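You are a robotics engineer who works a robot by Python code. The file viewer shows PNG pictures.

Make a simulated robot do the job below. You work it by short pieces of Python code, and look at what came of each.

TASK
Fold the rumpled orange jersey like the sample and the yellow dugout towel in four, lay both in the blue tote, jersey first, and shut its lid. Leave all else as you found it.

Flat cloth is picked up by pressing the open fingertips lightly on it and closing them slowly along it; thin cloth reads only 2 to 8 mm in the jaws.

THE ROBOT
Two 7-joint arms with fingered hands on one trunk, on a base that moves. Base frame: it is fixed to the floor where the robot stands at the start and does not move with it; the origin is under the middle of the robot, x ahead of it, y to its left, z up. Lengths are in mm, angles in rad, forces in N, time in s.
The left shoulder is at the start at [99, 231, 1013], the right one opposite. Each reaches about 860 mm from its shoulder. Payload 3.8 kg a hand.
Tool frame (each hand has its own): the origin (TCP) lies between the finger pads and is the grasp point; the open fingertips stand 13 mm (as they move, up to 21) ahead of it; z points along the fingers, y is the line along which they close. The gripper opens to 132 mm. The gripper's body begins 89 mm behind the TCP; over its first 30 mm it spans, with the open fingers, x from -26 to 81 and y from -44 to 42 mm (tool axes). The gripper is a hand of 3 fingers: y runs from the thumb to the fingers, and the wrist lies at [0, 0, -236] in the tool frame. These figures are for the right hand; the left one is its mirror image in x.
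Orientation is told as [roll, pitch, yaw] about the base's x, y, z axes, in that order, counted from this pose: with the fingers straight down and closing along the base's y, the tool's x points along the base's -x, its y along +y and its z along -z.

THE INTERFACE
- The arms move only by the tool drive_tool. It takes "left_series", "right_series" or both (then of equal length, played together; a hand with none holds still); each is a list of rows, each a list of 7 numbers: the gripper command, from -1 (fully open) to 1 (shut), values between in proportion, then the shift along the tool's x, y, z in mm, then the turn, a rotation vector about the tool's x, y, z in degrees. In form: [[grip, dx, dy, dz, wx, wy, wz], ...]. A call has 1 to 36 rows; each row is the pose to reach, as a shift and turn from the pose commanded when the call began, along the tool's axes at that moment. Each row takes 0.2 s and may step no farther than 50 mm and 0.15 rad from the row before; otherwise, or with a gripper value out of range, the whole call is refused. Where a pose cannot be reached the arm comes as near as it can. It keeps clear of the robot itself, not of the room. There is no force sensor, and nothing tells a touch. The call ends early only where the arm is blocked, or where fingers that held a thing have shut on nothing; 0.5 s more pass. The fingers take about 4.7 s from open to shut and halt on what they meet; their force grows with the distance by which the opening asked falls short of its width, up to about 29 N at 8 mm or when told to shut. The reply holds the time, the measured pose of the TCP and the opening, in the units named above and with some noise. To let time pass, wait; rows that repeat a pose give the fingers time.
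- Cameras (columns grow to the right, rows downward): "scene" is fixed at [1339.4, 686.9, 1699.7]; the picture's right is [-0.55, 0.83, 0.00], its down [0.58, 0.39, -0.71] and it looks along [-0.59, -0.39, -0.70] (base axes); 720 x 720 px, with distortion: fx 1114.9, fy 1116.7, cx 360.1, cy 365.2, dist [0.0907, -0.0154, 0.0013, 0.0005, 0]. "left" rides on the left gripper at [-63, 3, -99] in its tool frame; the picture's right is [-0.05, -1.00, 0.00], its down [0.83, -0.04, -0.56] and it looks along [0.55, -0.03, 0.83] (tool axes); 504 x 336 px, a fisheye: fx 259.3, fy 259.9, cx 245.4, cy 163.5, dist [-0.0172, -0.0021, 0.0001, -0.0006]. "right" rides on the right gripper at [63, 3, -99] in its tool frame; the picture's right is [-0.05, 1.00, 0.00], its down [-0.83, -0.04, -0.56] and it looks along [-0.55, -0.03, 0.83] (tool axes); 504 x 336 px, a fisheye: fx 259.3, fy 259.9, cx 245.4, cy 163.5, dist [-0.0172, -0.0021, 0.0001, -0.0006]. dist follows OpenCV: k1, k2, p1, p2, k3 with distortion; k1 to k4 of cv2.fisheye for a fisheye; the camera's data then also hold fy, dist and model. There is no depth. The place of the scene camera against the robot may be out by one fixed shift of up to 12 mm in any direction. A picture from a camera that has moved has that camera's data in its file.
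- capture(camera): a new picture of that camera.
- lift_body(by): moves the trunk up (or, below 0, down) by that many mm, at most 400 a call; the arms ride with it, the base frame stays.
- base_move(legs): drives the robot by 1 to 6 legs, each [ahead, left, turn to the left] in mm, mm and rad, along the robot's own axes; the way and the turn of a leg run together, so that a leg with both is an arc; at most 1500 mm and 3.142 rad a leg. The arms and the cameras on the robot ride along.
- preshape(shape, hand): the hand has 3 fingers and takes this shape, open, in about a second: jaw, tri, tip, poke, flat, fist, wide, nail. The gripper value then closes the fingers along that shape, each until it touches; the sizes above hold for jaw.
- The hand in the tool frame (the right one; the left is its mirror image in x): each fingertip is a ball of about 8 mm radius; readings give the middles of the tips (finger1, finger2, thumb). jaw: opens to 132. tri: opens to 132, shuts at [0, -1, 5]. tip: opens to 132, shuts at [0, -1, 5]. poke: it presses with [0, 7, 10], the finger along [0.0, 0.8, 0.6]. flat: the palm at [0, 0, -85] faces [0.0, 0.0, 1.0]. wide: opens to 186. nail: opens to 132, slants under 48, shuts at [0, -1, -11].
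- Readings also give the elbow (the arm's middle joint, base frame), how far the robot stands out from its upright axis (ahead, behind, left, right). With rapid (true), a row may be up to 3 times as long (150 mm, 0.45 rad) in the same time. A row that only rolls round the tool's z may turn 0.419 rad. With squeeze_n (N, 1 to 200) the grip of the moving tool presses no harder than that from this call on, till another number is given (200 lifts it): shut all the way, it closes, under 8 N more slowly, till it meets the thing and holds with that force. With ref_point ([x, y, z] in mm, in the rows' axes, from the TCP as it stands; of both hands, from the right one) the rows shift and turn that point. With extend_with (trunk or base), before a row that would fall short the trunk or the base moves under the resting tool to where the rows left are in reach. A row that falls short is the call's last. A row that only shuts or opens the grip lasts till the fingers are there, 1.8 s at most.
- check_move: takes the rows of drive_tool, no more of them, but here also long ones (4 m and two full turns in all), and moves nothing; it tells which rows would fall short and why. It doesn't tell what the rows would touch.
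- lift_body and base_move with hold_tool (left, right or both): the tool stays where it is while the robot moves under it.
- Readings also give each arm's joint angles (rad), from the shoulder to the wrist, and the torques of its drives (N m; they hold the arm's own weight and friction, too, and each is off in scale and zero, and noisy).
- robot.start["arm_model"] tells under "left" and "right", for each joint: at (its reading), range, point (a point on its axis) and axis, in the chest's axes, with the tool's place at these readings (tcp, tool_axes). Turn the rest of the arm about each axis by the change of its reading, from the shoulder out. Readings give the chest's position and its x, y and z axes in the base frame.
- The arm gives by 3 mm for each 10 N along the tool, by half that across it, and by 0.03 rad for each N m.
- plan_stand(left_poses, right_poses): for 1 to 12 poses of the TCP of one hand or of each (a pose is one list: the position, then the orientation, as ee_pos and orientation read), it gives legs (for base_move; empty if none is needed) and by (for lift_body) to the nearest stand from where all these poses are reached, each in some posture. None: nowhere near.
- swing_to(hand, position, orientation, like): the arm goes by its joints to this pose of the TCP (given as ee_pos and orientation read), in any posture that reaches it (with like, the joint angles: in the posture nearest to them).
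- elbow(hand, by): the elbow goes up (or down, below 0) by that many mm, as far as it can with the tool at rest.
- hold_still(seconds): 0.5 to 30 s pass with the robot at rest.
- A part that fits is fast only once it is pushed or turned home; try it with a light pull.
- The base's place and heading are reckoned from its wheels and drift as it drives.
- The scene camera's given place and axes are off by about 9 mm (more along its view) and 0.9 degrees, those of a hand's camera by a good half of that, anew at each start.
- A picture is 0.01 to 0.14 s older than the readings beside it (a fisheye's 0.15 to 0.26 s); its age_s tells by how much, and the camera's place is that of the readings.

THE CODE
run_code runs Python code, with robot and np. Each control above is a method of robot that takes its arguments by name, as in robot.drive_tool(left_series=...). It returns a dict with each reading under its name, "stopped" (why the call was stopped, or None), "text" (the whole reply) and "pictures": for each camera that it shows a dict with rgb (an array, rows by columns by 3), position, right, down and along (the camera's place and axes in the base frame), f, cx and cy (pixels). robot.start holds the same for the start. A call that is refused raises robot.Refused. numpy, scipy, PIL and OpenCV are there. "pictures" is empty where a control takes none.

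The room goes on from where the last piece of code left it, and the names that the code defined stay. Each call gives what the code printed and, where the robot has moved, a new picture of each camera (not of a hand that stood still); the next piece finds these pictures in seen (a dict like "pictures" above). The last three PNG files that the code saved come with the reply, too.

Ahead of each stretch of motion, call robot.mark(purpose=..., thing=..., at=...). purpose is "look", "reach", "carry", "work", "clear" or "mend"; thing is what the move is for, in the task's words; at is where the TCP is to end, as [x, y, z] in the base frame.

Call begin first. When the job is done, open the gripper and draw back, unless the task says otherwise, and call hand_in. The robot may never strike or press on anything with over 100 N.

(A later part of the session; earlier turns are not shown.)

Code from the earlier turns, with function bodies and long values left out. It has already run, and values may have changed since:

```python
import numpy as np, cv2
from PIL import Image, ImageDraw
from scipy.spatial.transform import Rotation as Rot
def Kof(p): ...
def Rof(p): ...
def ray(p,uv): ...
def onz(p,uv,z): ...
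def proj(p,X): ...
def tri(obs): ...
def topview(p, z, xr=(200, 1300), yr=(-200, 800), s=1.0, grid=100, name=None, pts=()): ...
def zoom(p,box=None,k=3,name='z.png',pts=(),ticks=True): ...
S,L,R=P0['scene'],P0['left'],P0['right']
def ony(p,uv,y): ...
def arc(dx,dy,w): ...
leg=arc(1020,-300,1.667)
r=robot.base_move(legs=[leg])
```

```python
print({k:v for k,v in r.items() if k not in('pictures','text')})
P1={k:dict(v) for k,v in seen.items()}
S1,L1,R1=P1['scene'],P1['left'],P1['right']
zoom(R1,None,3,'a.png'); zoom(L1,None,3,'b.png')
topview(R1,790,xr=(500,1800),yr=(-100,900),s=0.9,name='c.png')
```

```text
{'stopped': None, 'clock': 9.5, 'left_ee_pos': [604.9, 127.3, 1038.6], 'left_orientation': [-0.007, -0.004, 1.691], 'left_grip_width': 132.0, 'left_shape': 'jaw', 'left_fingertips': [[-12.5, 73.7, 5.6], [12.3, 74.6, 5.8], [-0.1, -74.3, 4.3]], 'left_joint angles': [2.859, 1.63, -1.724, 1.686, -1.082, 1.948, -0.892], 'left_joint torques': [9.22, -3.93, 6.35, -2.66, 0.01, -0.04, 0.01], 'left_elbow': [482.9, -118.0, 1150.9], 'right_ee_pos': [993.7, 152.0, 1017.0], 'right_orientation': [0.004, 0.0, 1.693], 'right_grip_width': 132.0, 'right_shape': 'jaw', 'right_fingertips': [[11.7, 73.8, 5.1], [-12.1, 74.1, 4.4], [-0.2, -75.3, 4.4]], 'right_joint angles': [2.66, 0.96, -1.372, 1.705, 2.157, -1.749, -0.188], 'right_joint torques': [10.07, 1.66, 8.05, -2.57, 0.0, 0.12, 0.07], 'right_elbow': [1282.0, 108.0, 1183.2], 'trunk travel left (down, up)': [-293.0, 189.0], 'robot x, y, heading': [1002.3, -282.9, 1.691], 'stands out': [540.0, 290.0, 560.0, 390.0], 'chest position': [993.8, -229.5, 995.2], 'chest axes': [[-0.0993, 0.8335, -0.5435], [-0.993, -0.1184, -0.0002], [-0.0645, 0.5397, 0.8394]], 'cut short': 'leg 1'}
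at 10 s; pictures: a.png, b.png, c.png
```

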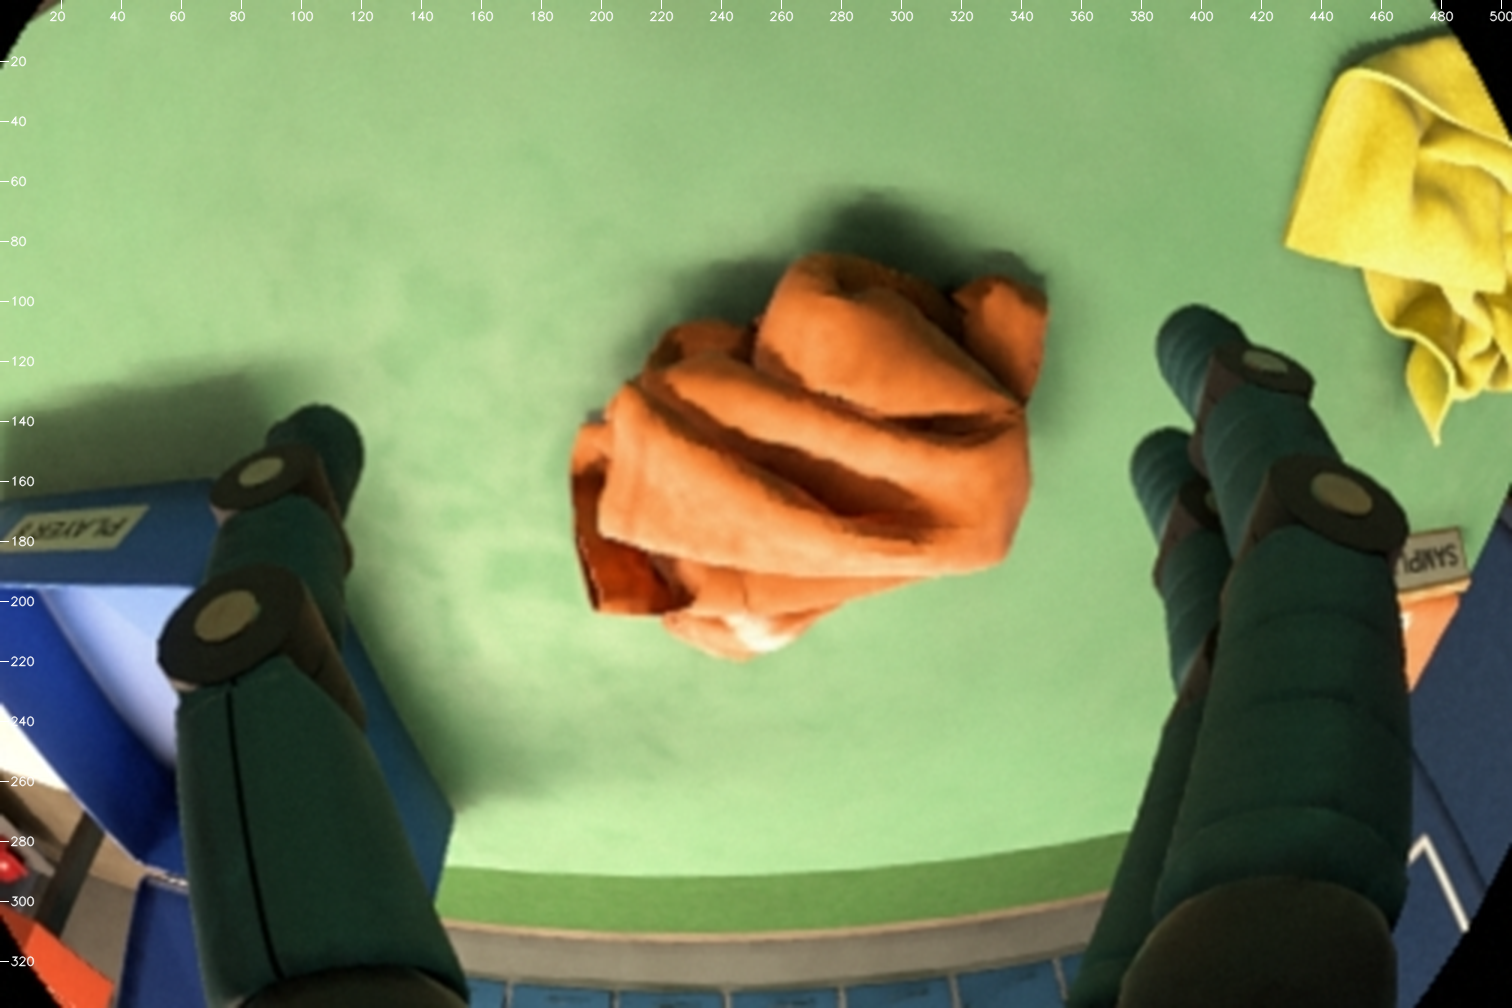

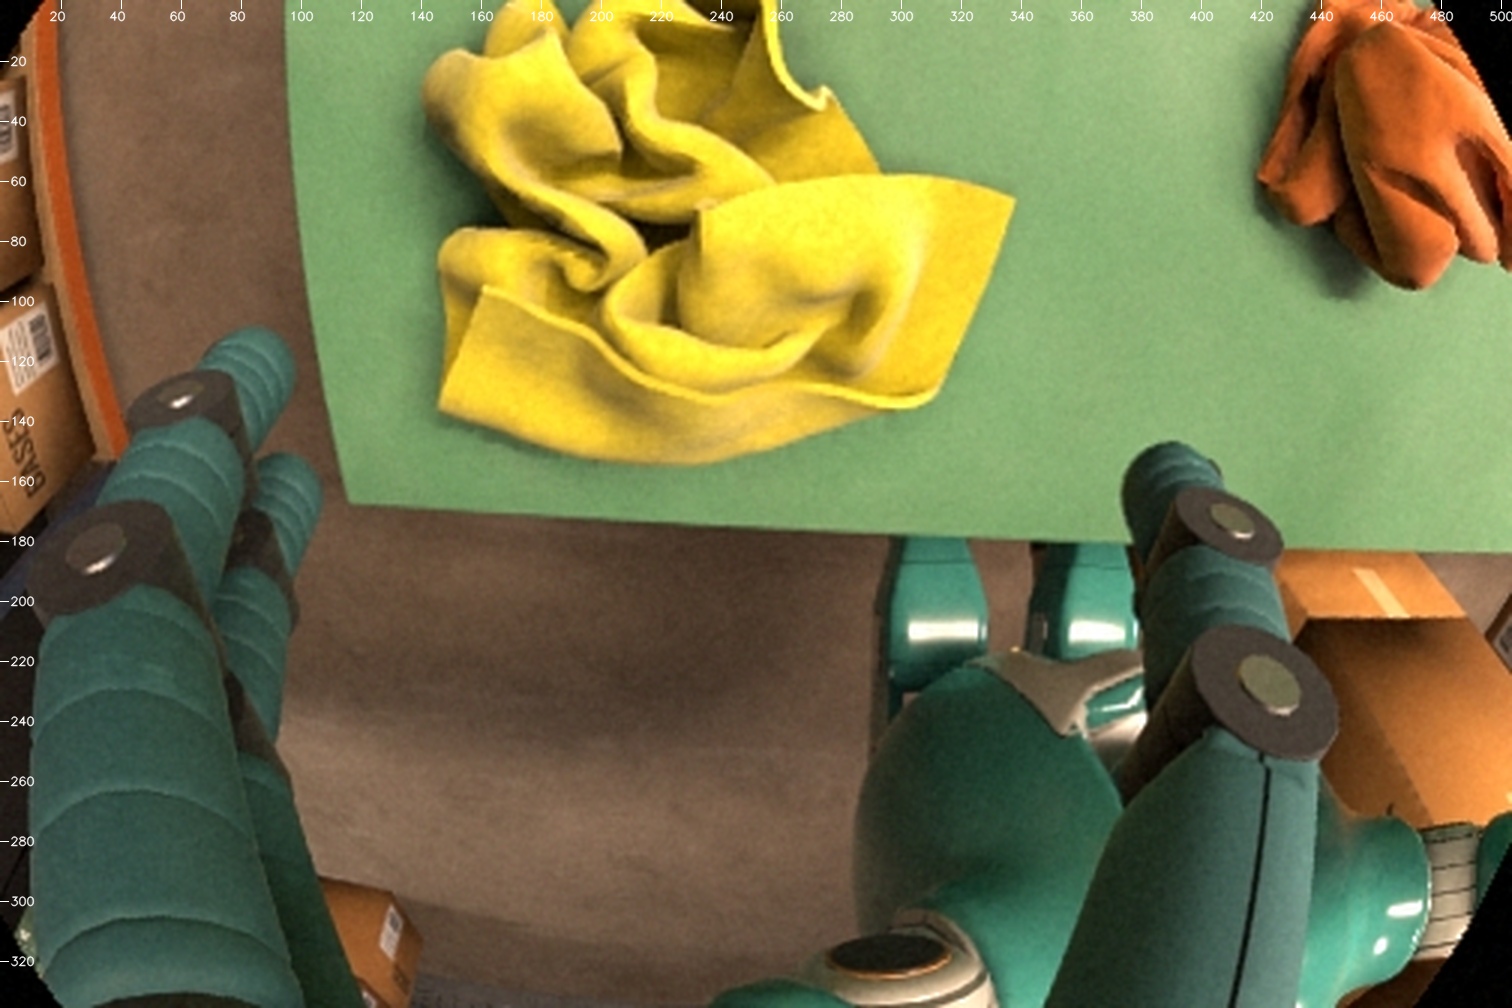

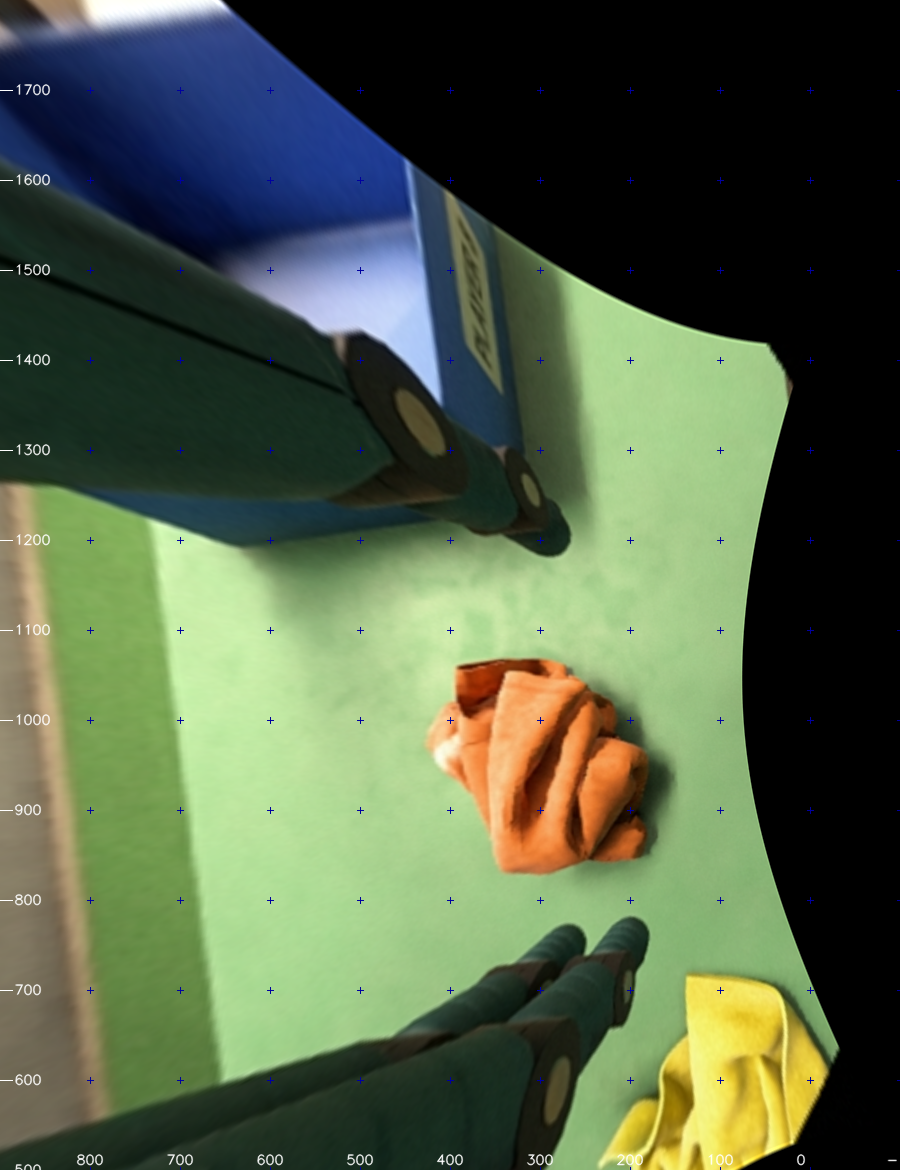

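```python
R_DOWN=np.array([[-1,0,0],[0,1,0],[0,0,-1.]])
def Rtool(o): return Rot.from_euler('xyz',o).as_matrix()@R_DOWN
def tips(rd,h):
    return np.array(rd[h+'_ee_pos'])+np.array(rd[h+'_fingertips'])@Rtool(rd[h+'_orientation']).T
r1=r; r0=robot.start
a=zoom(S1,(0,0,400,480),2.5,None,pts=list(tips(r1,'left'))+list(tips(r1,'right')))
b=zoom(S,(160,0,680,300),2.5,None,pts=list(tips(r0,'left'))+list(tips(r0,'right')))
Image.fromarray(a).save('a.png'); Image.fromarray(b).save('b.png')
c=np.vstack([zoom(R1,(40,80,460,220),3,None,pts=list(tips(r1,'right'))),zoom(L1,(40,80,460,220),3,None,pts=list(tips(r1,'left')))])
Image.fromarray(c).save('c.png')
print(onz(L1,[(116,167),(250,176),(500,183.5),(95,5)],790))
print(onz(R1,[(150,289),(260,291.5),(372,277),(5,8)],790))
```

```text
[[ 411.3  -83.2  790. ]
 [ 648.3  -60.9  790. ]
 [1363.2   15.7  790. ]
 [ 382.4  189.9  790. ]]
[[1217.4  737.8  790. ]
 [ 918.2  698.2  790. ]
 [ 612.2  653.3  790. ]
 [1399.1   25.9  790. ]]
at 10 s; pictures: a.png, b.png, c.png
```

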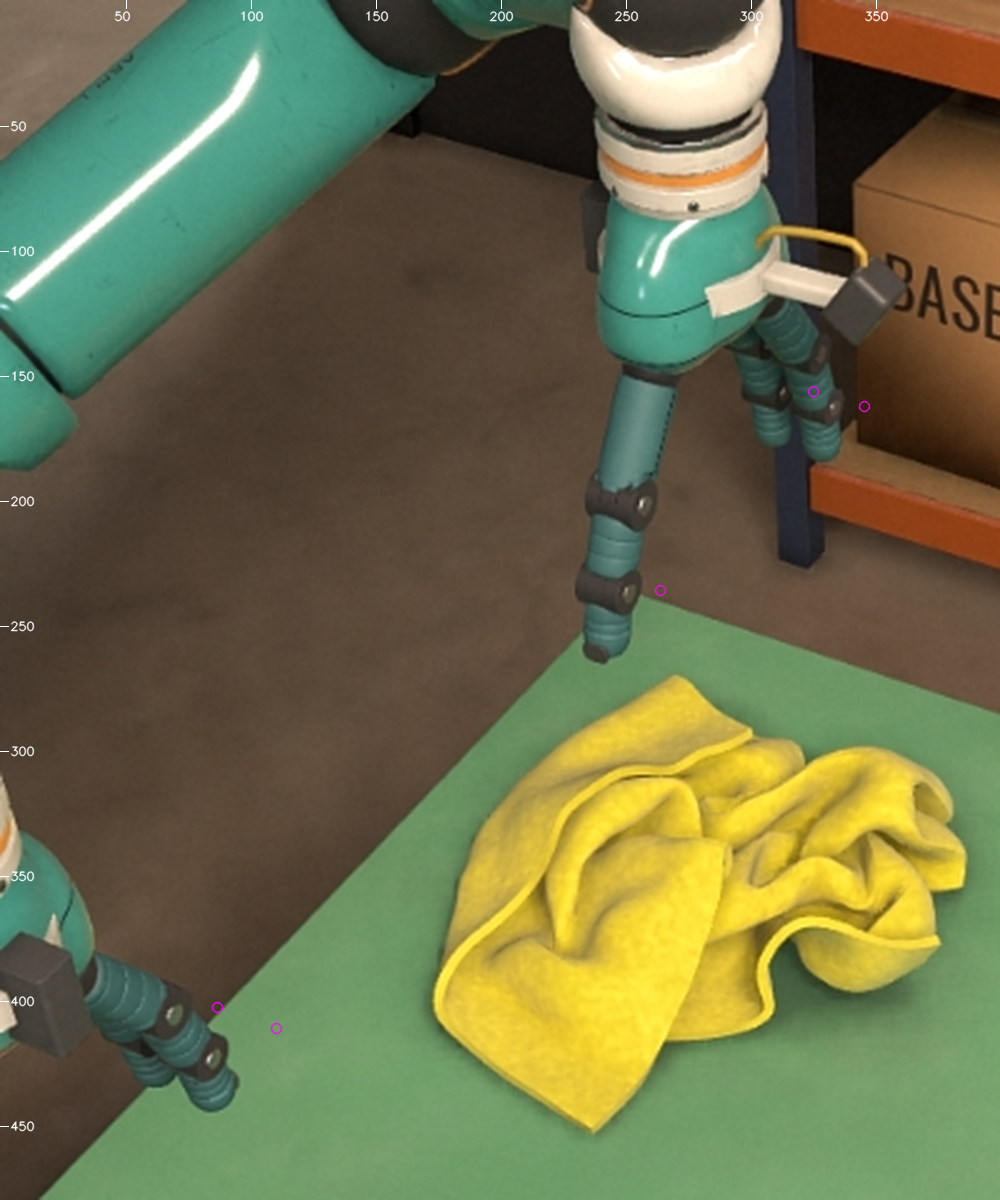

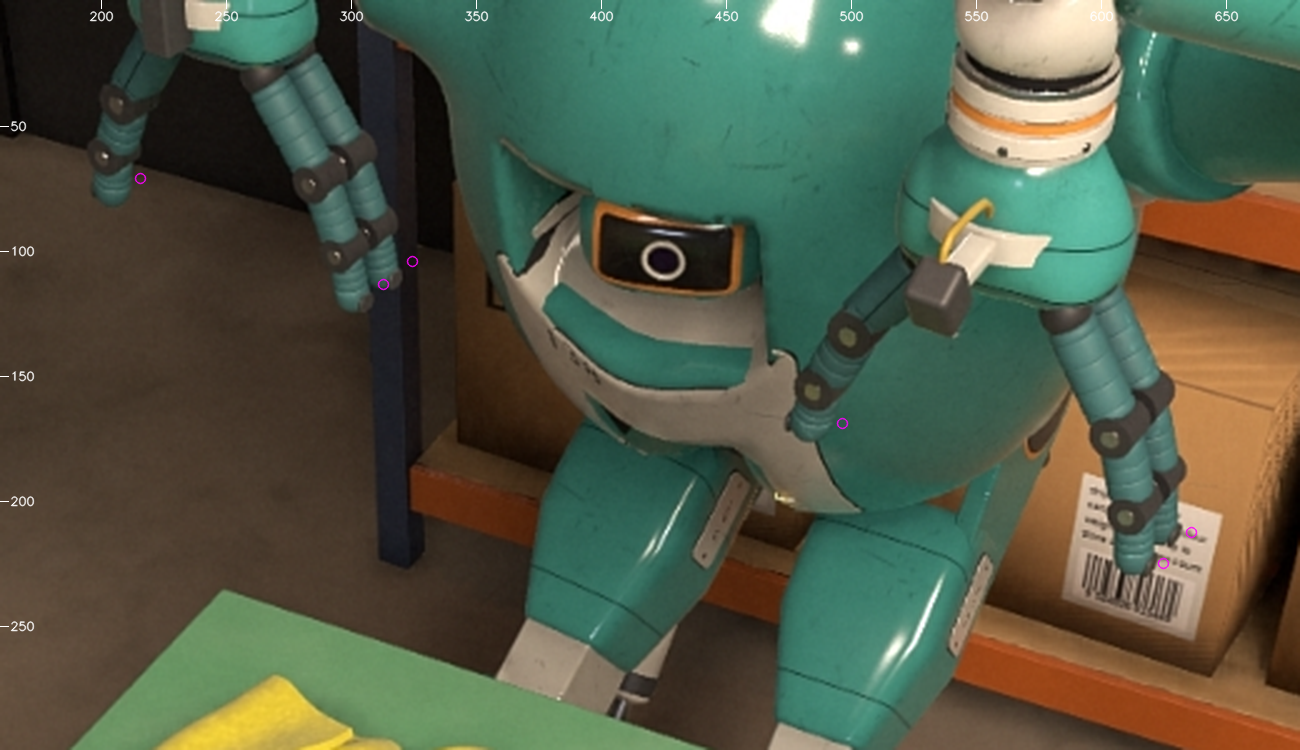

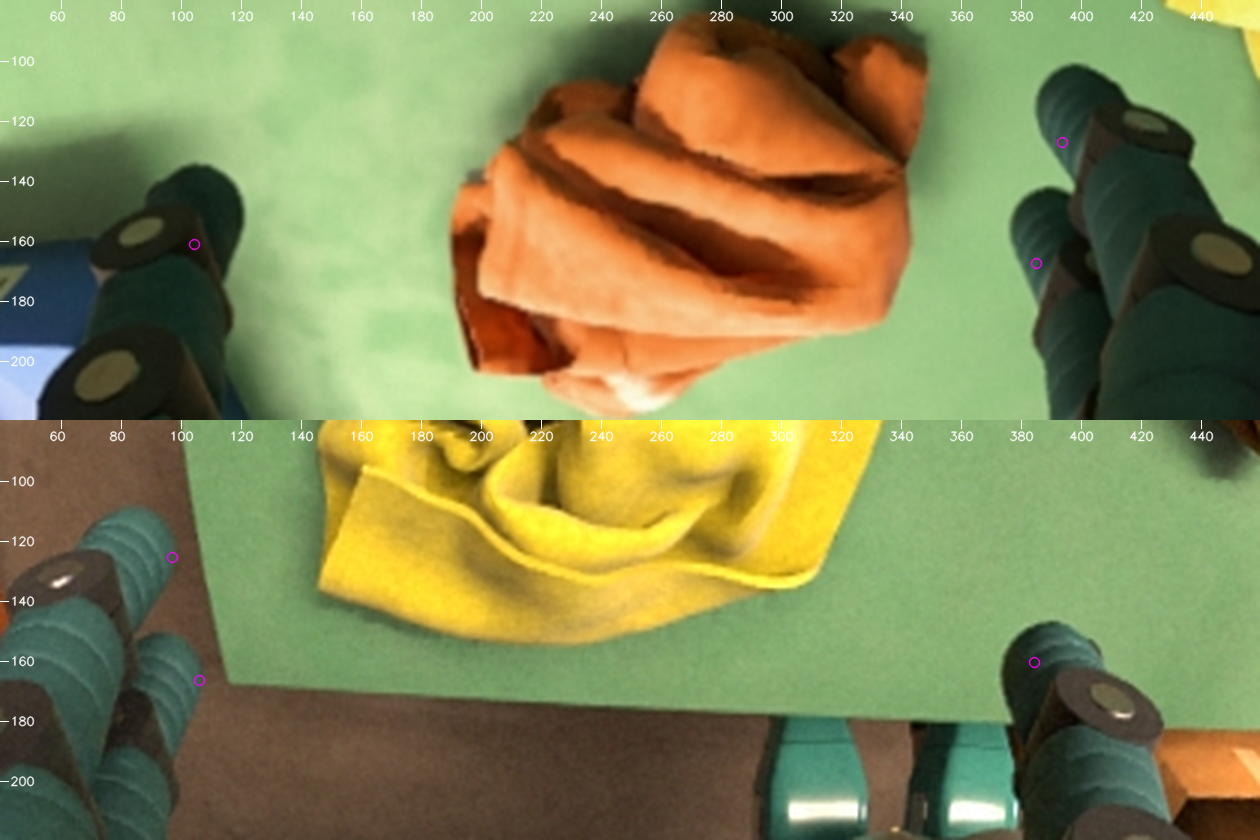

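```python
zoom(R,(220,40,504,260),5,'a.png'); zoom(L,(220,0,504,120),5,'b.png'); zoom(S1,(160,220,400,470),5,'c.png')
```

```text
at 10 s; pictures: a.png, b.png, c.png
```

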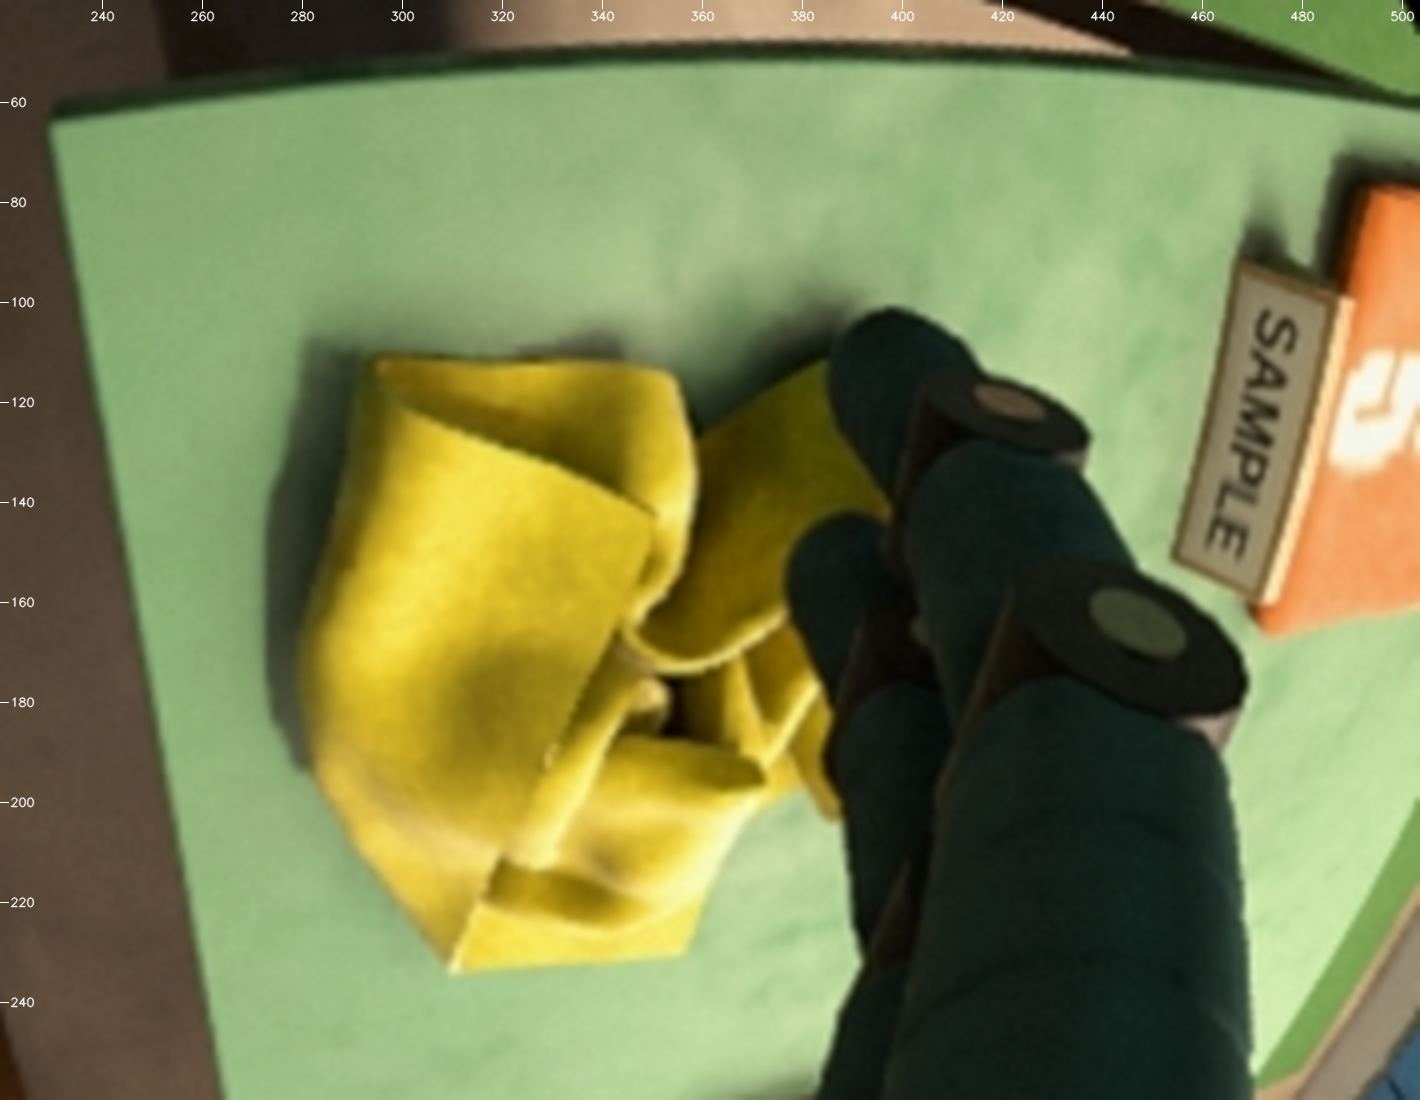

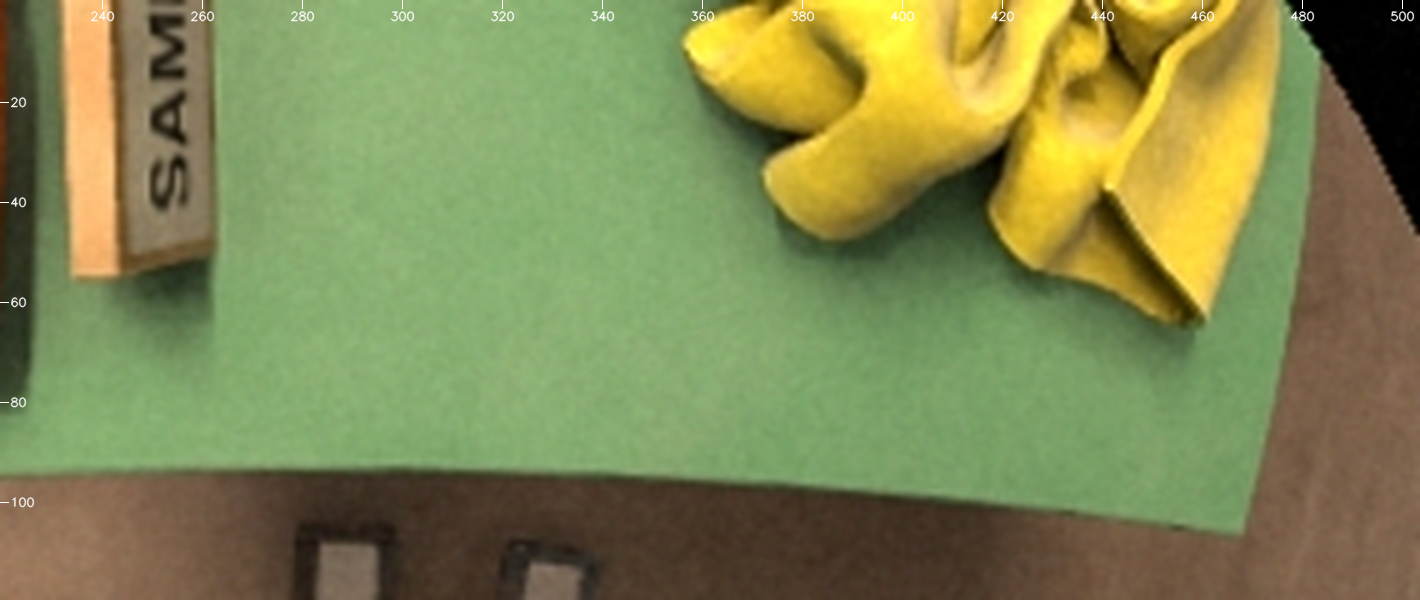

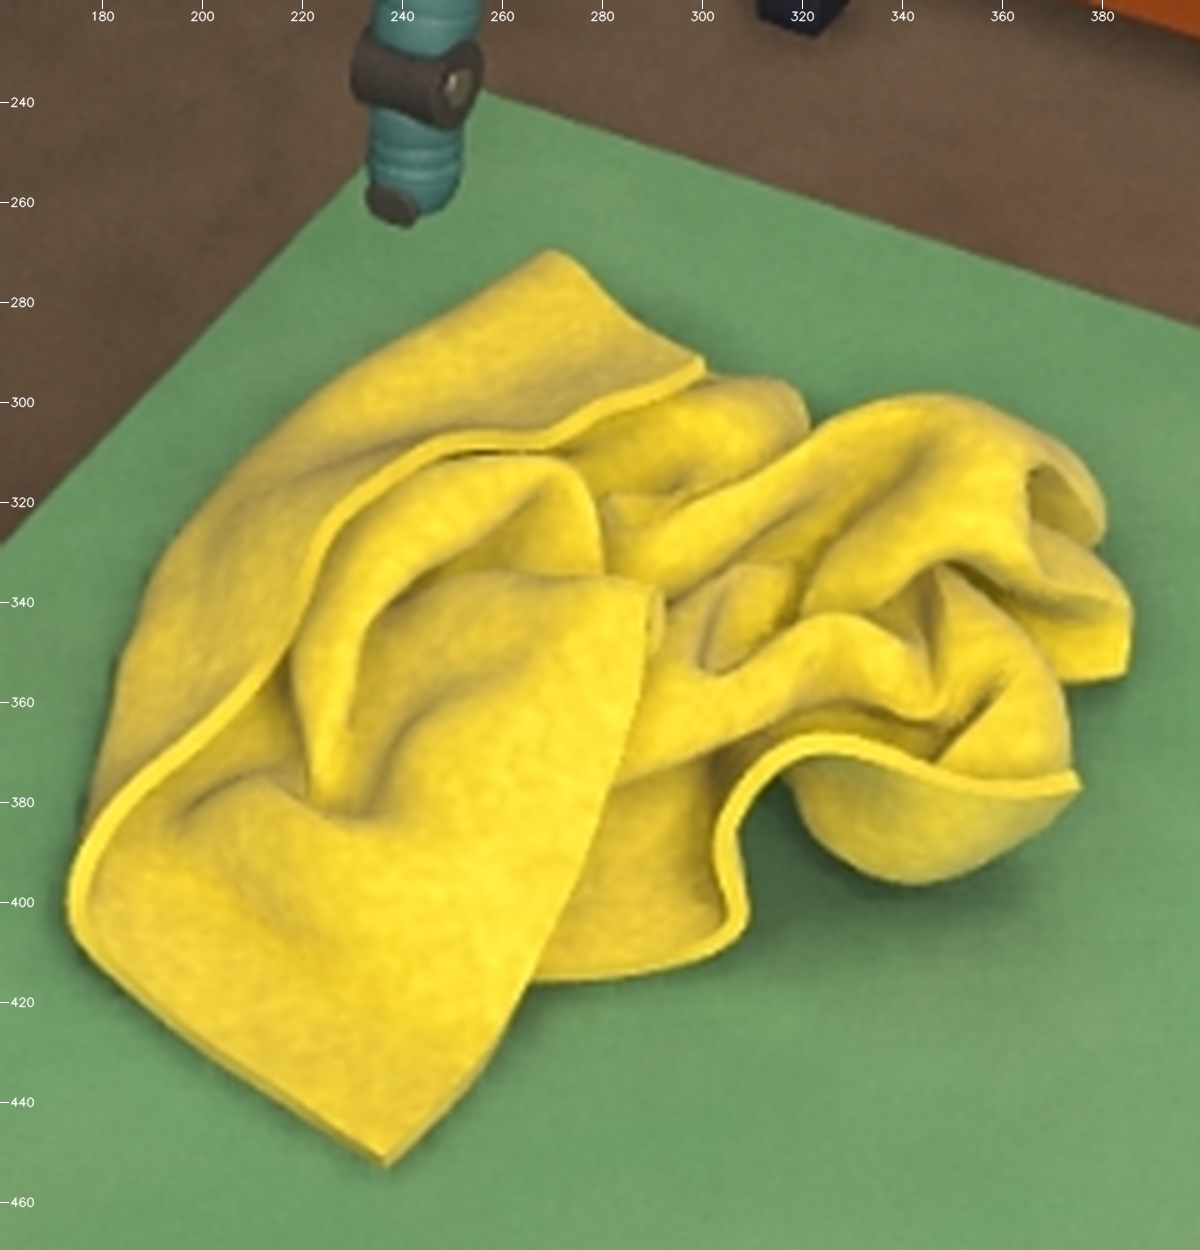

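```python
from scipy.optimize import least_squares
def adj(p,v):
    q=dict(p); M=Rof(p)
    q['position']=np.array(p['position'])+M.T@v[:3]
    M2=Rot.from_rotvec(v[3:6]*1e-3).as_matrix()@M
    q['right'],q['down'],q['along']=M2
    return q
def mvcam(p,o):
    Rz=Rot.from_euler('z',o[2]*1e-3).as_matrix(); q=dict(p)
    q['position']=Rz@p['position']+[o[0],o[1],0]
    for k in('right','down','along'): q[k]=Rz@p[k]
    return q
def mvpt(X,o): return np.array(X)@Rot.from_euler('z',o[2]*1e-3).as_matrix().T+[o[0],o[1],0]
feat={'T1':{'S':(237,452),'R0':(356.5,230),'R1':(428,81.5),'L1':(337.5,66)},
 'T3':{'S':(300,292),'R0':(351,143),'L0':(440.5,37.5),'L1':(161,95)},
 'T2':{'S':(270,269.5),'R0':(294.5,111),'L0':(460.5,64),'L1':(146,136)},
 'T4':{'S':(375,376),'R1':(478.5,147)},
 'Lb1':{'S':(523.5,340.5),'R0':(487.5,98.5),'L0':(243.5,55)},
 'Lb2':{'S':(483.5,408.5),'R0':(472,159.5)},
}
onplane={'A':{'S':(249.3,235.7),'L0':(468,106.3),'R0':(229.8,64.3),'L1':(116,167)},'B':{'L0':(64.5,110.5)},'Lb3':{'S':(460.5,421.5),'R0':(454,151)}}
edges={'near':{'S':[(0,497),(160,329)],'R0':[(264.5,259),(275,335)],'L1':[(250,176),(360,180.5),(500,183.5)],'L0':[(483.5,14)],'R1':[(5,8)]},
       'end':{'S':[(400,285.5),(504,320)],'R0':[(400,51),(500,61.5)],'L0':[(300,93.5),(220,94.3)],'L1':[(95,5)]},
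       'far':{'S':[(700,719),(719,655)],'R1':[(150,289),(260,291.5),(372,277)],'L0':[(45,10)]}}
tipS0={'right':[(300.5,118),(313,109),(204,76)],'left':[(613,223),(623.5,211),(483.5,170)]}
tipS1={'left':[(328,176.5),(308.5,171),(242,254)],'right':[(84,435),(61,426),None]}
tipH={'right':[(400,116.5),(391,156),(105.5,150)],'left':[(82,124),(93,164),(389,162)]}
fn=list(feat)
def unpack(x):
    return dict(s=x[0:6],r=x[6:12],l=x[12:18],o=x[18:21],z=x[21],A=x[22:24],th=x[24]*1e-3,w=x[25],Lb3=x[26:28],F=x[28:].reshape(-1,3))
def cams(u):
    return {'S':mvcam(adj(S,u['s']),u['o']),'R0':mvcam(adj(R,u['r']),u['o']),'L0':mvcam(adj(L,u['l']),u['o']),'R1':adj(R1,u['r']),'L1':adj(L1,u['l'])}
def res(x,verbose=False):
    u=unpack(x); C=cams(u); out=[]
    def add(n,e):
        e=np.atleast_1d(e); out.extend(e)
        if verbose: print(n,np.round(e,1))
    e1=np.array([np.cos(u['th']),np.sin(u['th'])]); e2=np.array([-e1[1],e1[0]])
    for i,k in enumerate(fn):
        for c,uv in feat[k].items(): add(k+c,(proj(C[c],u['F'][i])-uv)/1.0)
    for k,X in (('A',u['A']),('B',u['A']+e2*u['w']),('Lb3',u['Lb3'])):
        for c,uv in onplane[k].items(): add(k+c,(proj(C[c],[*X,u['z']])-uv)/0.7)
    for k,d in edges.items():
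        for c,uvs in d.items():
            X=onz(C[c],np.array(uvs),u['z'])[:,:2]-u['A']
            e={'near':X@e2,'end':X@e1,'far':X@e2-u['w']}[k]; add(k+c,e/3)
    for h in tipS0:
        add('tip0'+h,((proj(C['S'],mvpt(tips(r0,h),u['o']))-tipS0[h])/3).ravel())
        for X,uv in zip(tips(r1,h),tipS1[h]):
            if uv: add('tip1'+h,(proj(C['S'],X)-uv)/3)
        add('tipH'+h,((proj(C[h[0].upper()+'1'],tips(r1,h))-tipH[h])/3).ravel())
    add('ps',u['s']/[9,9,11,12,12,12]); add('pr',u['r']/[3.5,3.5,4,8,8,8]); add('pl',u['l']/[3.5,3.5,4,8,8,8]); add('po',u['o']/[60,60,40])
    return np.array(out)
x0=np.r_[np.zeros(21),790,411,-83,100,720,560,330,np.array([tri([({'S':S,'R0':R,'L0':L,'R1':R1,'L1':L1}[c],uv) for c,uv in feat[k].items()])[0] for k in fn]).ravel()]
sol=least_squares(res,x0,loss='soft_l1'); U=unpack(sol.x); res(sol.x,True); print(U)
cov=np.linalg.inv(sol.jac.T@sol.jac); print(np.sqrt(np.diag(cov))[:26])
```

```text
T1S [-0.4 -0.4]
T1R0 [-0.6 -0.2]
T1R1 [-0.2  0.2]
T1L1 [ 0.1 -0.7]
T3S [0.3 0.4]
T3R0 [ 0.5 -0.7]
T3L0 [ 1.  -0.2]
T3L1 [0.2 0.5]
T2S [-1.4  0.9]
T2R0 [0.3 1.4]
T2L0 [-1.9  3.8]
T2L1 [-2.8  0.1]
T4S [0.  0.1]
T4R1 [0.1 0. ]
Lb1S [ 0.8 -0.1]
Lb1R0 [-0.3  0.1]
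Lb1L0 [ 0.5 -0.2]
Lb2S [ 0.2 -0.1]
Lb2R0 [-0.4  0.1]
AS [ 0.2 -0.3]
AL0 [ 0.3 -0.1]
AR0 [-0.1 -0.3]
AL1 [0.7 0.2]
BL0 [-0.3  0.4]
Lb3S [0.2 0.2]
Lb3R0 [-1.2 -0.3]
nearS [ 0.5 -0. ]
nearR0 [ 0.2 -2.9]
nearL1 [-0.6 -0.4  0.3]
nearL0 [-0.2]
nearR1 [-0.]
endS [0.1 0.2]
endR0 [-0.6 -0.2]
endL0 [-0.3 -0.1]
endL1 [-0.1]
farS [1.  0.6]
farR1 [ 0.9  0.2 -2. ]
farL0 [-0.5]
tip0right [ 3.7 -3.7 -4.3  2.3 -0.5 -0.3]
tip1right [-8.2 -3.1]
tip1right [7.3 2.8]
tipHright [ 0.3 -0.8  0.5  0.2 -0.8  0.9]
tip0left [-0.3 -0.  -0.1 -0.2  0.2 -0.3]
tip1left [0.2 0.6]
tip1left [-0.2  0.3]
tip1left [ 0.4 -0. ]
tipHleft [ 0.7 -0.7  0.3  0.2 -1.3 -0.4]
ps [ 0.1 -0.1 -0.3 -0.  -0.6 -1.3]
pr [-0.3  1.4  1.2 -0.1  0.7 -1.2]
pl [ 1.  -0.   1.7  0.4 -0.1  1. ]
po [-0.3 -0.4  0.6]
{'s': array([  1.1,  -1.3,  -3.7,  -0.1,  -7.1, -15.6]), 'r': array([-1.1,  5. ,  4.8, -0.4,  5.9, -9.3]), 'l': array([ 3.7, -0.1,  6.9,  3.4, -0.4,  7.9]), 'o': array([-19.8, -21.8,  22.8]), 'z': np.float64(800.6444791935597), 'A': array([425. , -77.3]), 'th': np.float64(0.11220317333370095), 'w': np.float64(698.7011859468548), 'Lb3': array([557.3, 319.9]), 'F': array([[730.4, 144.9, 804.7],
       [516.2,  74.1, 840.5],
       [484.3,   0.8, 818.4],
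       [580.9, 222.7, 836.9],
       [437.5, 330.8, 834.6],
       [555.3, 344.8, 834.7]])}
[6.2 5.1 5.9 4.  4.7 4.2 1.4 1.3 1.7 4.3 4.4 4.2 1.8 1.1 1.8 4.8 4.2 3.9 2.3 3.1 3.2 2.3 2.1 2.4 4.9 3.9]
at 10 s; pictures: none, as the robot has not moved
```

```python
tipS0['right']=[(313,109),(300.5,118),(204,76)]; tipS1['right']=[(61,426),(84,435),None]
sol=least_squares(res,sol.x,loss='soft_l1'); U=unpack(sol.x); print(U, np.sqrt(np.mean(res(sol.x)**2)))
TH=U['th']+np.pi/2
e1=np.array([np.cos(U['th']),np.sin(U['th'])])
TO=np.r_[U['A']+550*e1,0.]; TR=Rot.from_euler('z',TH).as_matrix(); ZT=float(U['z'])
def toT(X): return (np.array(X,float)-TO)@TR
def toB(X): return np.array(X,float)@TR.T+TO
def camT(p,name):
    if name=='scene': q=mvcam(adj(p,U['s']),U['o'])
    else: q=adj(p,U[name[0]])
    q['position']=toT(q['position'])
    for k in('right','down','along'): q[k]=TR.T@q[k]
    return q
def CT(pics): return {k:camT(v,k) for k,v in pics.items()}
C1=CT(P1)
print(TH,TO,toT([1002.3,-282.9,0]))
def tv(p,name=None,z=None,xr=(-80,760),yr=(-700,600),s=1.0,**k): return topview(p,ZT+3 if z is None else z,xr=xr,yr=yr,s=s,name=name,**k)
tv(C1['scene'],'a.png'); tv(C1['right'],'b.png')
zoom(S1,(60,530,320,720),5,'c.png')
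```

```text
{'s': array([ -0. ,  -1.9,  -4.3,   0. ,  -7.7, -16.3]), 'r': array([-1.2,  5. ,  4.5, -0.4,  6.4, -9.8]), 'l': array([ 3.8, -0.1,  6.6,  3.8, -0.4,  7.2]), 'o': array([-19.5, -21.1,  22.5]), 'z': np.float64(801.0266568764225), 'A': array([425.1, -77. ]), 'th': np.float64(0.1112791614054132), 'w': np.float64(698.5875351939299), 'Lb3': array([557.9, 320. ]), 'F': array([[730.7, 144.8, 805. ],
       [516.5,  74.2, 840.8],
       [484.5,   1. , 818.9],
       [581.3, 222.8, 837.3],
       [438. , 331.1, 835. ],
       [555.9, 344.9, 835. ]])} 0.7699865539644568
1.6820754882003097 [971.7 -15.9   0. ] [-268.7   -0.8    0. ]
at 10 s; pictures: a.png, b.png, c.png
```

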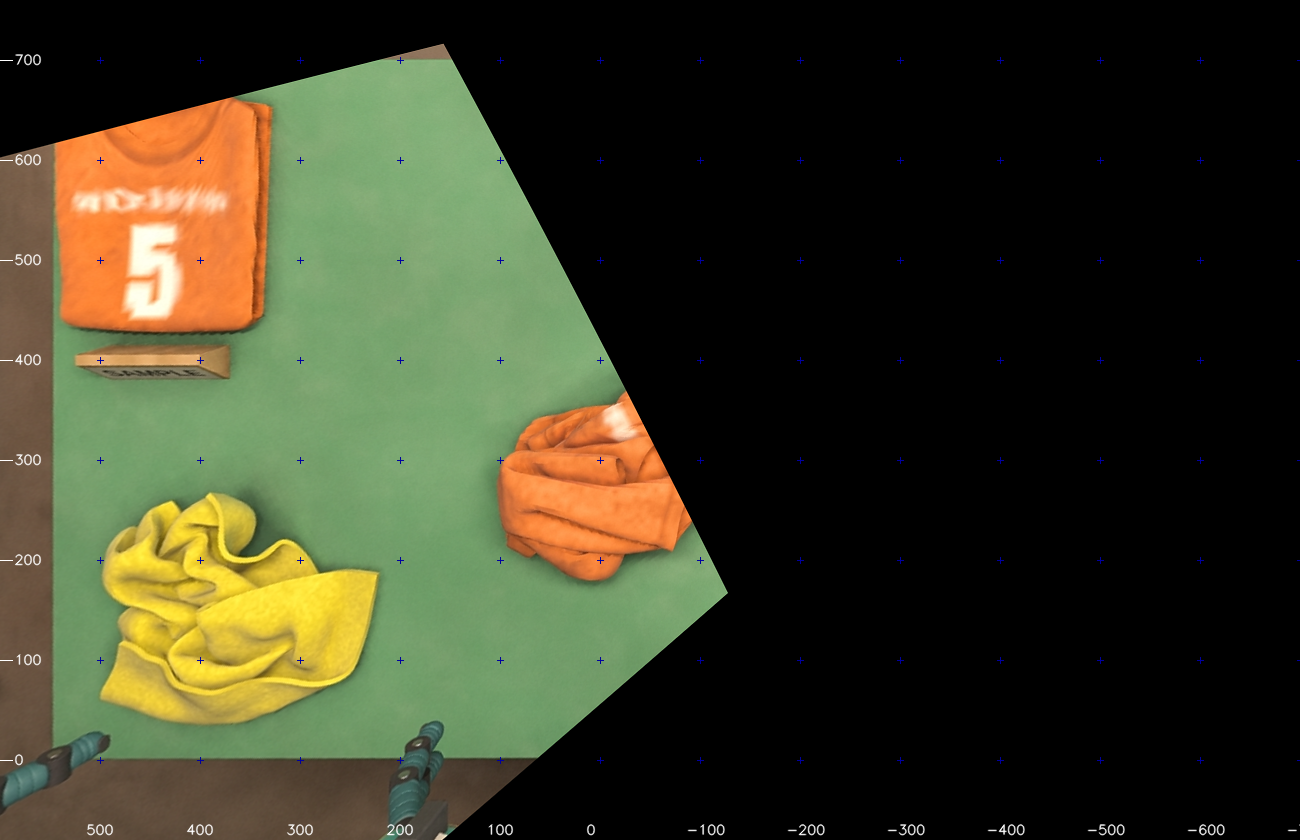

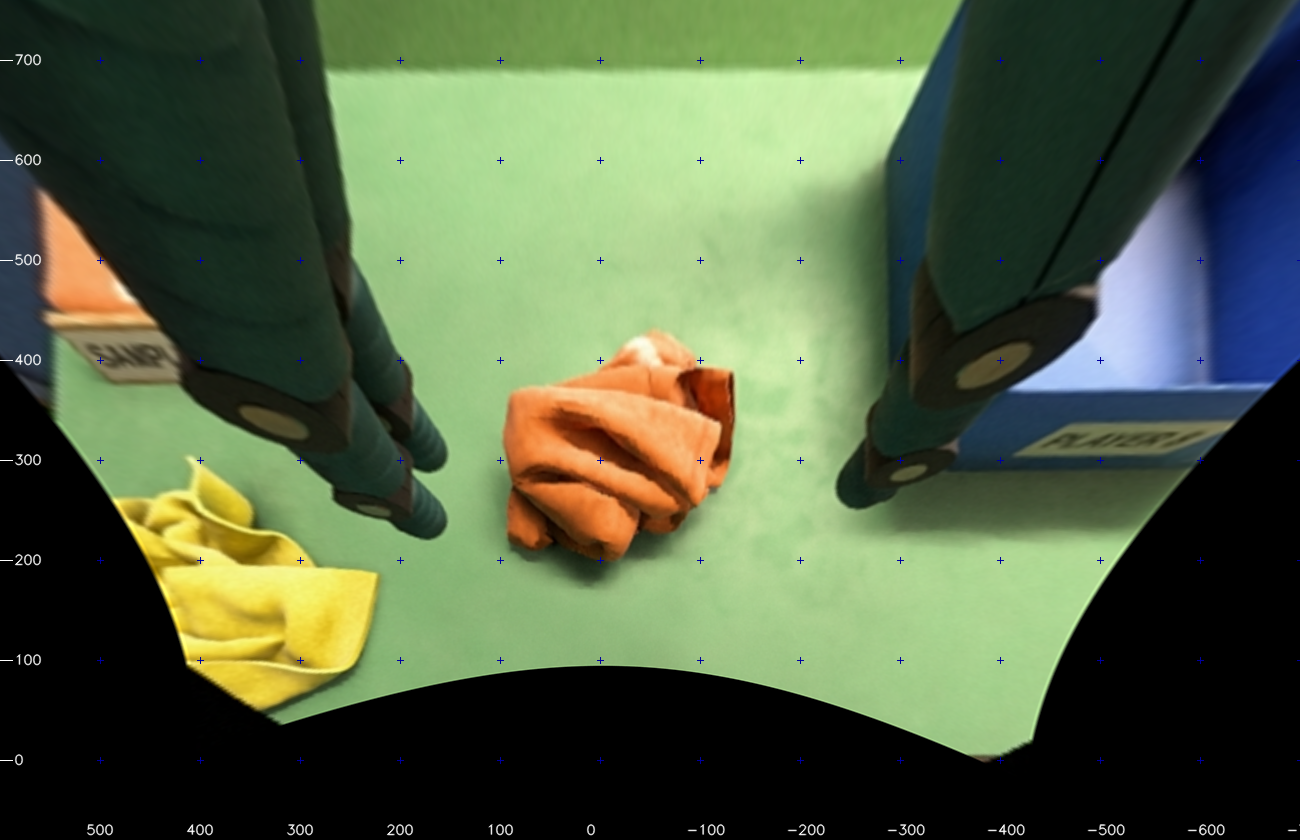

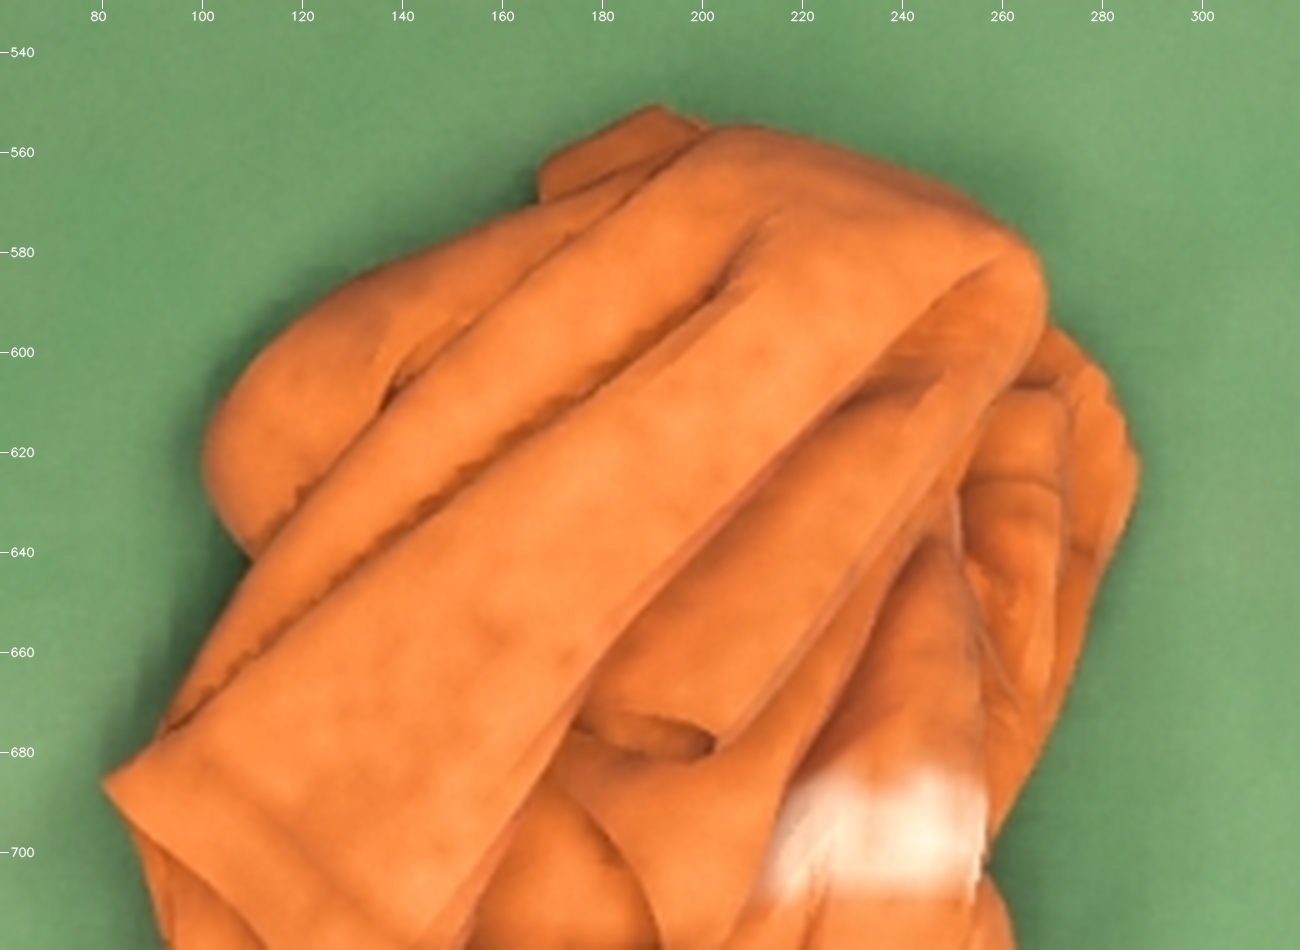

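```python
print('hem corner',tri([(C1['scene'],(80.5,686)),(C1['right'],(208,128))]))
print('fold',tri([(C1['scene'],(266,583)),(C1['right'],(334,187))]))
print('little',tri([(C1['scene'],(168,562)),(C1['right'],(348,97)),(C1['left'],(433,74))]))
print('white',tri([(C1['scene'],(235,695)),(C1['right'],(252,210))]))
C0={'scene':C1['scene']}
for k,n in (('left',L),('right',R)):
    q=mvcam(adj(n,U[k[0]]),U['o']); q['position']=toT(q['position'])
    for kk in('right','down','along'): q[kk]=TR.T@q[kk]
    C0[k]=q
tv(C0['left'],'a.png',z=ZT+22,xr=(350,750),yr=(300,620),s=2.5,grid=50)
tv(C0['scene'],'b.png',z=ZT+22,xr=(350,750),yr=(300,620),s=2.5,grid=50)
zoom(R1,(170,70,370,230),6,'c.png')
mot=r'''
from scipy.spatial.transform import Slerp
from scipy.interpolate import PchipInterpolator
ST={}; CMD={}; GR={'left':-1.,'right':-1.}; LOG=[]
def meas(h,rd=None):
    rd=rd or ST['r']
    return toT(rd[h+'_ee_pos']), TR.T@Rtool(rd[h+'_orientation'])
def sync(h=None):
    for k in ([h] if h else ['left','right']): CMD[k]=meas(k)
def ori(yaw=0,tilt=0,toward=0):
    # fingers down, closing line turned by yaw (deg) about z; fingers then leaned by tilt toward the azimuth 'toward'
    a=np.radians(toward); ax=np.array([np.sin(a),-np.cos(a),0])
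    return Rot.from_rotvec(ax*np.radians(tilt)).as_matrix()@Rot.from_euler('z',yaw,degrees=True).as_matrix()@R_DOWN
def gv(w): return float(np.clip(1-2*w/132.,-1,1))
def torows(h,poses):
    p0,R0=CMD[h]; rows=[]
    for p,Rm,g in poses:
        rows.append([float(g),*map(float,R0.T@(np.array(p)-p0)),*map(float,Rot.from_matrix(R0.T@Rm).as_rotvec(degrees=True))])
    return rows
def plan(left=None,right=None,v=40,w=0.13,minrows=1):
    # waypoints (pos,R or None,grip or None); both lists of equal length; a smooth curve runs through them
    W={h:x for h,x in(('left',left),('right',right)) if x}; K={}
    for h,x in W.items():
        p,Rm=CMD[h]; g=GR[h]; k=[(p,Rm,g)]
        for q in x:
            p=p if q[0] is None else np.array(q[0],float); Rm=Rm if len(q)<2 or q[1] is None else q[1]; g=g if len(q)<3 or q[2] is None else q[2]
            k.append((p,Rm,g))
        K[h]=k
    m=len(next(iter(K.values())))-1
    vs=np.broadcast_to(v,(m,))
    d=[max(max(np.linalg.norm(k[i+1][0]-k[i][0])/vs[i],Rot.from_matrix(k[i][1].T@k[i+1][1]).magnitude()/w,0.5) for k in K.values()) for i in range(m)]
    t=np.r_[0,np.cumsum(d)]; n=max(int(np.ceil(t[-1])),minrows)
    while True:
        ts=np.linspace(0,t[-1],n+1); out={}; ok=True
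        for h,k in K.items():
            Pp=PchipInterpolator(t,np.array([q[0] for q in k]))(ts); Rr=Slerp(t,Rot.from_matrix([q[1] for q in k]))(np.clip(ts,0,t[-1]))
            G=[k[min(max(np.searchsorted(t,x-1e-9),1),m)][2] for x in ts]
            if np.linalg.norm(np.diff(Pp,axis=0),axis=1).max()>49 or (Rr[:-1].inv()*Rr[1:]).magnitude().max()>0.147: ok=False
            out[h]=[(Pp[i],Rr[i].as_matrix(),G[i]) for i in range(1,n+1)]
        if ok: return out
        n+=1
def check(pl):
    n=len(next(iter(pl.values()))); idx=np.unique(np.linspace(0,n-1,min(n,36)).round().astype(int))
    c=robot.check_move(**{h+'_series':torows(h,[x[i] for i in idx]) for h,x in pl.items()}); return c['text']
def show(rd=None):
    rd=rd or ST['r']
    for h in('left','right'):
        p,Rm=meas(h,rd); e=p-CMD[h][0]; ea=Rot.from_matrix(CMD[h][1].T@Rm).magnitude()
        print(h,'at',p,'err',e,round(ea,3),'w',rd[h+'_grip_width'],'q',np.array2string(np.array(rd[h+'_joint angles']),precision=2),'tq',np.array2string(np.array(rd[h+'_joint torques']),precision=2))
    print('t',rd['clock'],'stopped',rd['stopped'],'trunk',rd['trunk travel left (down, up)'],'base',toT([*rd['robot x, y, heading'][:2],0])[:2],{k:v for k,v in rd.items() if k not in r0 and k not in('pictures','text')})
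def run(pl,quiet=False,**kw):
    n=len(next(iter(pl.values())))
    for i in range(0,n,36):
        ch={h:x[i:i+36] for h,x in pl.items()}
        rd=robot.drive_tool(**{h+'_series':torows(h,x) for h,x in ch.items()},**kw); ST['r']=rd; LOG.append(rd)
        for h,x in ch.items(): CMD[h]=(np.array(x[-1][0]),x[-1][1]); GR[h]=x[-1][2]
        bad=rd['stopped'] or any(np.linalg.norm(meas(h)[0]-CMD[h][0])>15 for h in ch)
        if bad:
            show(); print(rd['text']); sync(); raise RuntimeError('stopped or short')
    if not quiet: show()
    return rd
def go(left=None,right=None,v=40,w=0.13,minrows=1,quiet=False,**kw): return run(plan(left,right,v,w,minrows),quiet,**kw)
def mark(purpose,thing,at): robot.mark(purpose=purpose,thing=thing,at=[round(float(x),1) for x in toB(at)])
def snap(*names):
    out={}
    for n in names or ('scene','left','right'):
        out[n]=camT(robot.capture(camera=n)['pictures'][n],n)
    return out
def tipsT(h,rd=None): 
    rd=rd or ST['r']; return toT(tips(rd,h))
'''
open('mot.py','w').write(mot); exec(mot)
ST['r']=r1; sync(); show()
```

```text
hem corner (array([233.1, -89. , 850.1]), [0.3, 0.3])
fold (array([321.9,  65.4, 858. ]), [1.3, 1.3])
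little (array([209.4,  72.4, 822.2]), [9.2, 9.6, 1.0])
white (array([355.6, -42.7, 858.2]), [1.2, 1.2])
left at [ 183.1  348.6 1038.6] err [0. 0. 0.] 0.0 w 132.0 q [ 2.86  1.63 -1.72  1.69 -1.08  1.95 -0.89] tq [ 9.22 -3.93  6.35 -2.66  0.01 -0.04  0.01]
right at [ 164.4  -40.5 1017. ] err [0. 0. 0.] 0.0 w 132.0 q [ 2.66  0.96 -1.37  1.71  2.16 -1.75 -0.19] tq [10.07  1.66  8.05 -2.57  0.    0.12  0.07]
t 9.5 stopped None trunk [-293.0, 189.0] base [-268.7   -0.8] {'cut short': 'leg 1'}
at 10 s; pictures: a.png, b.png, c.png
```

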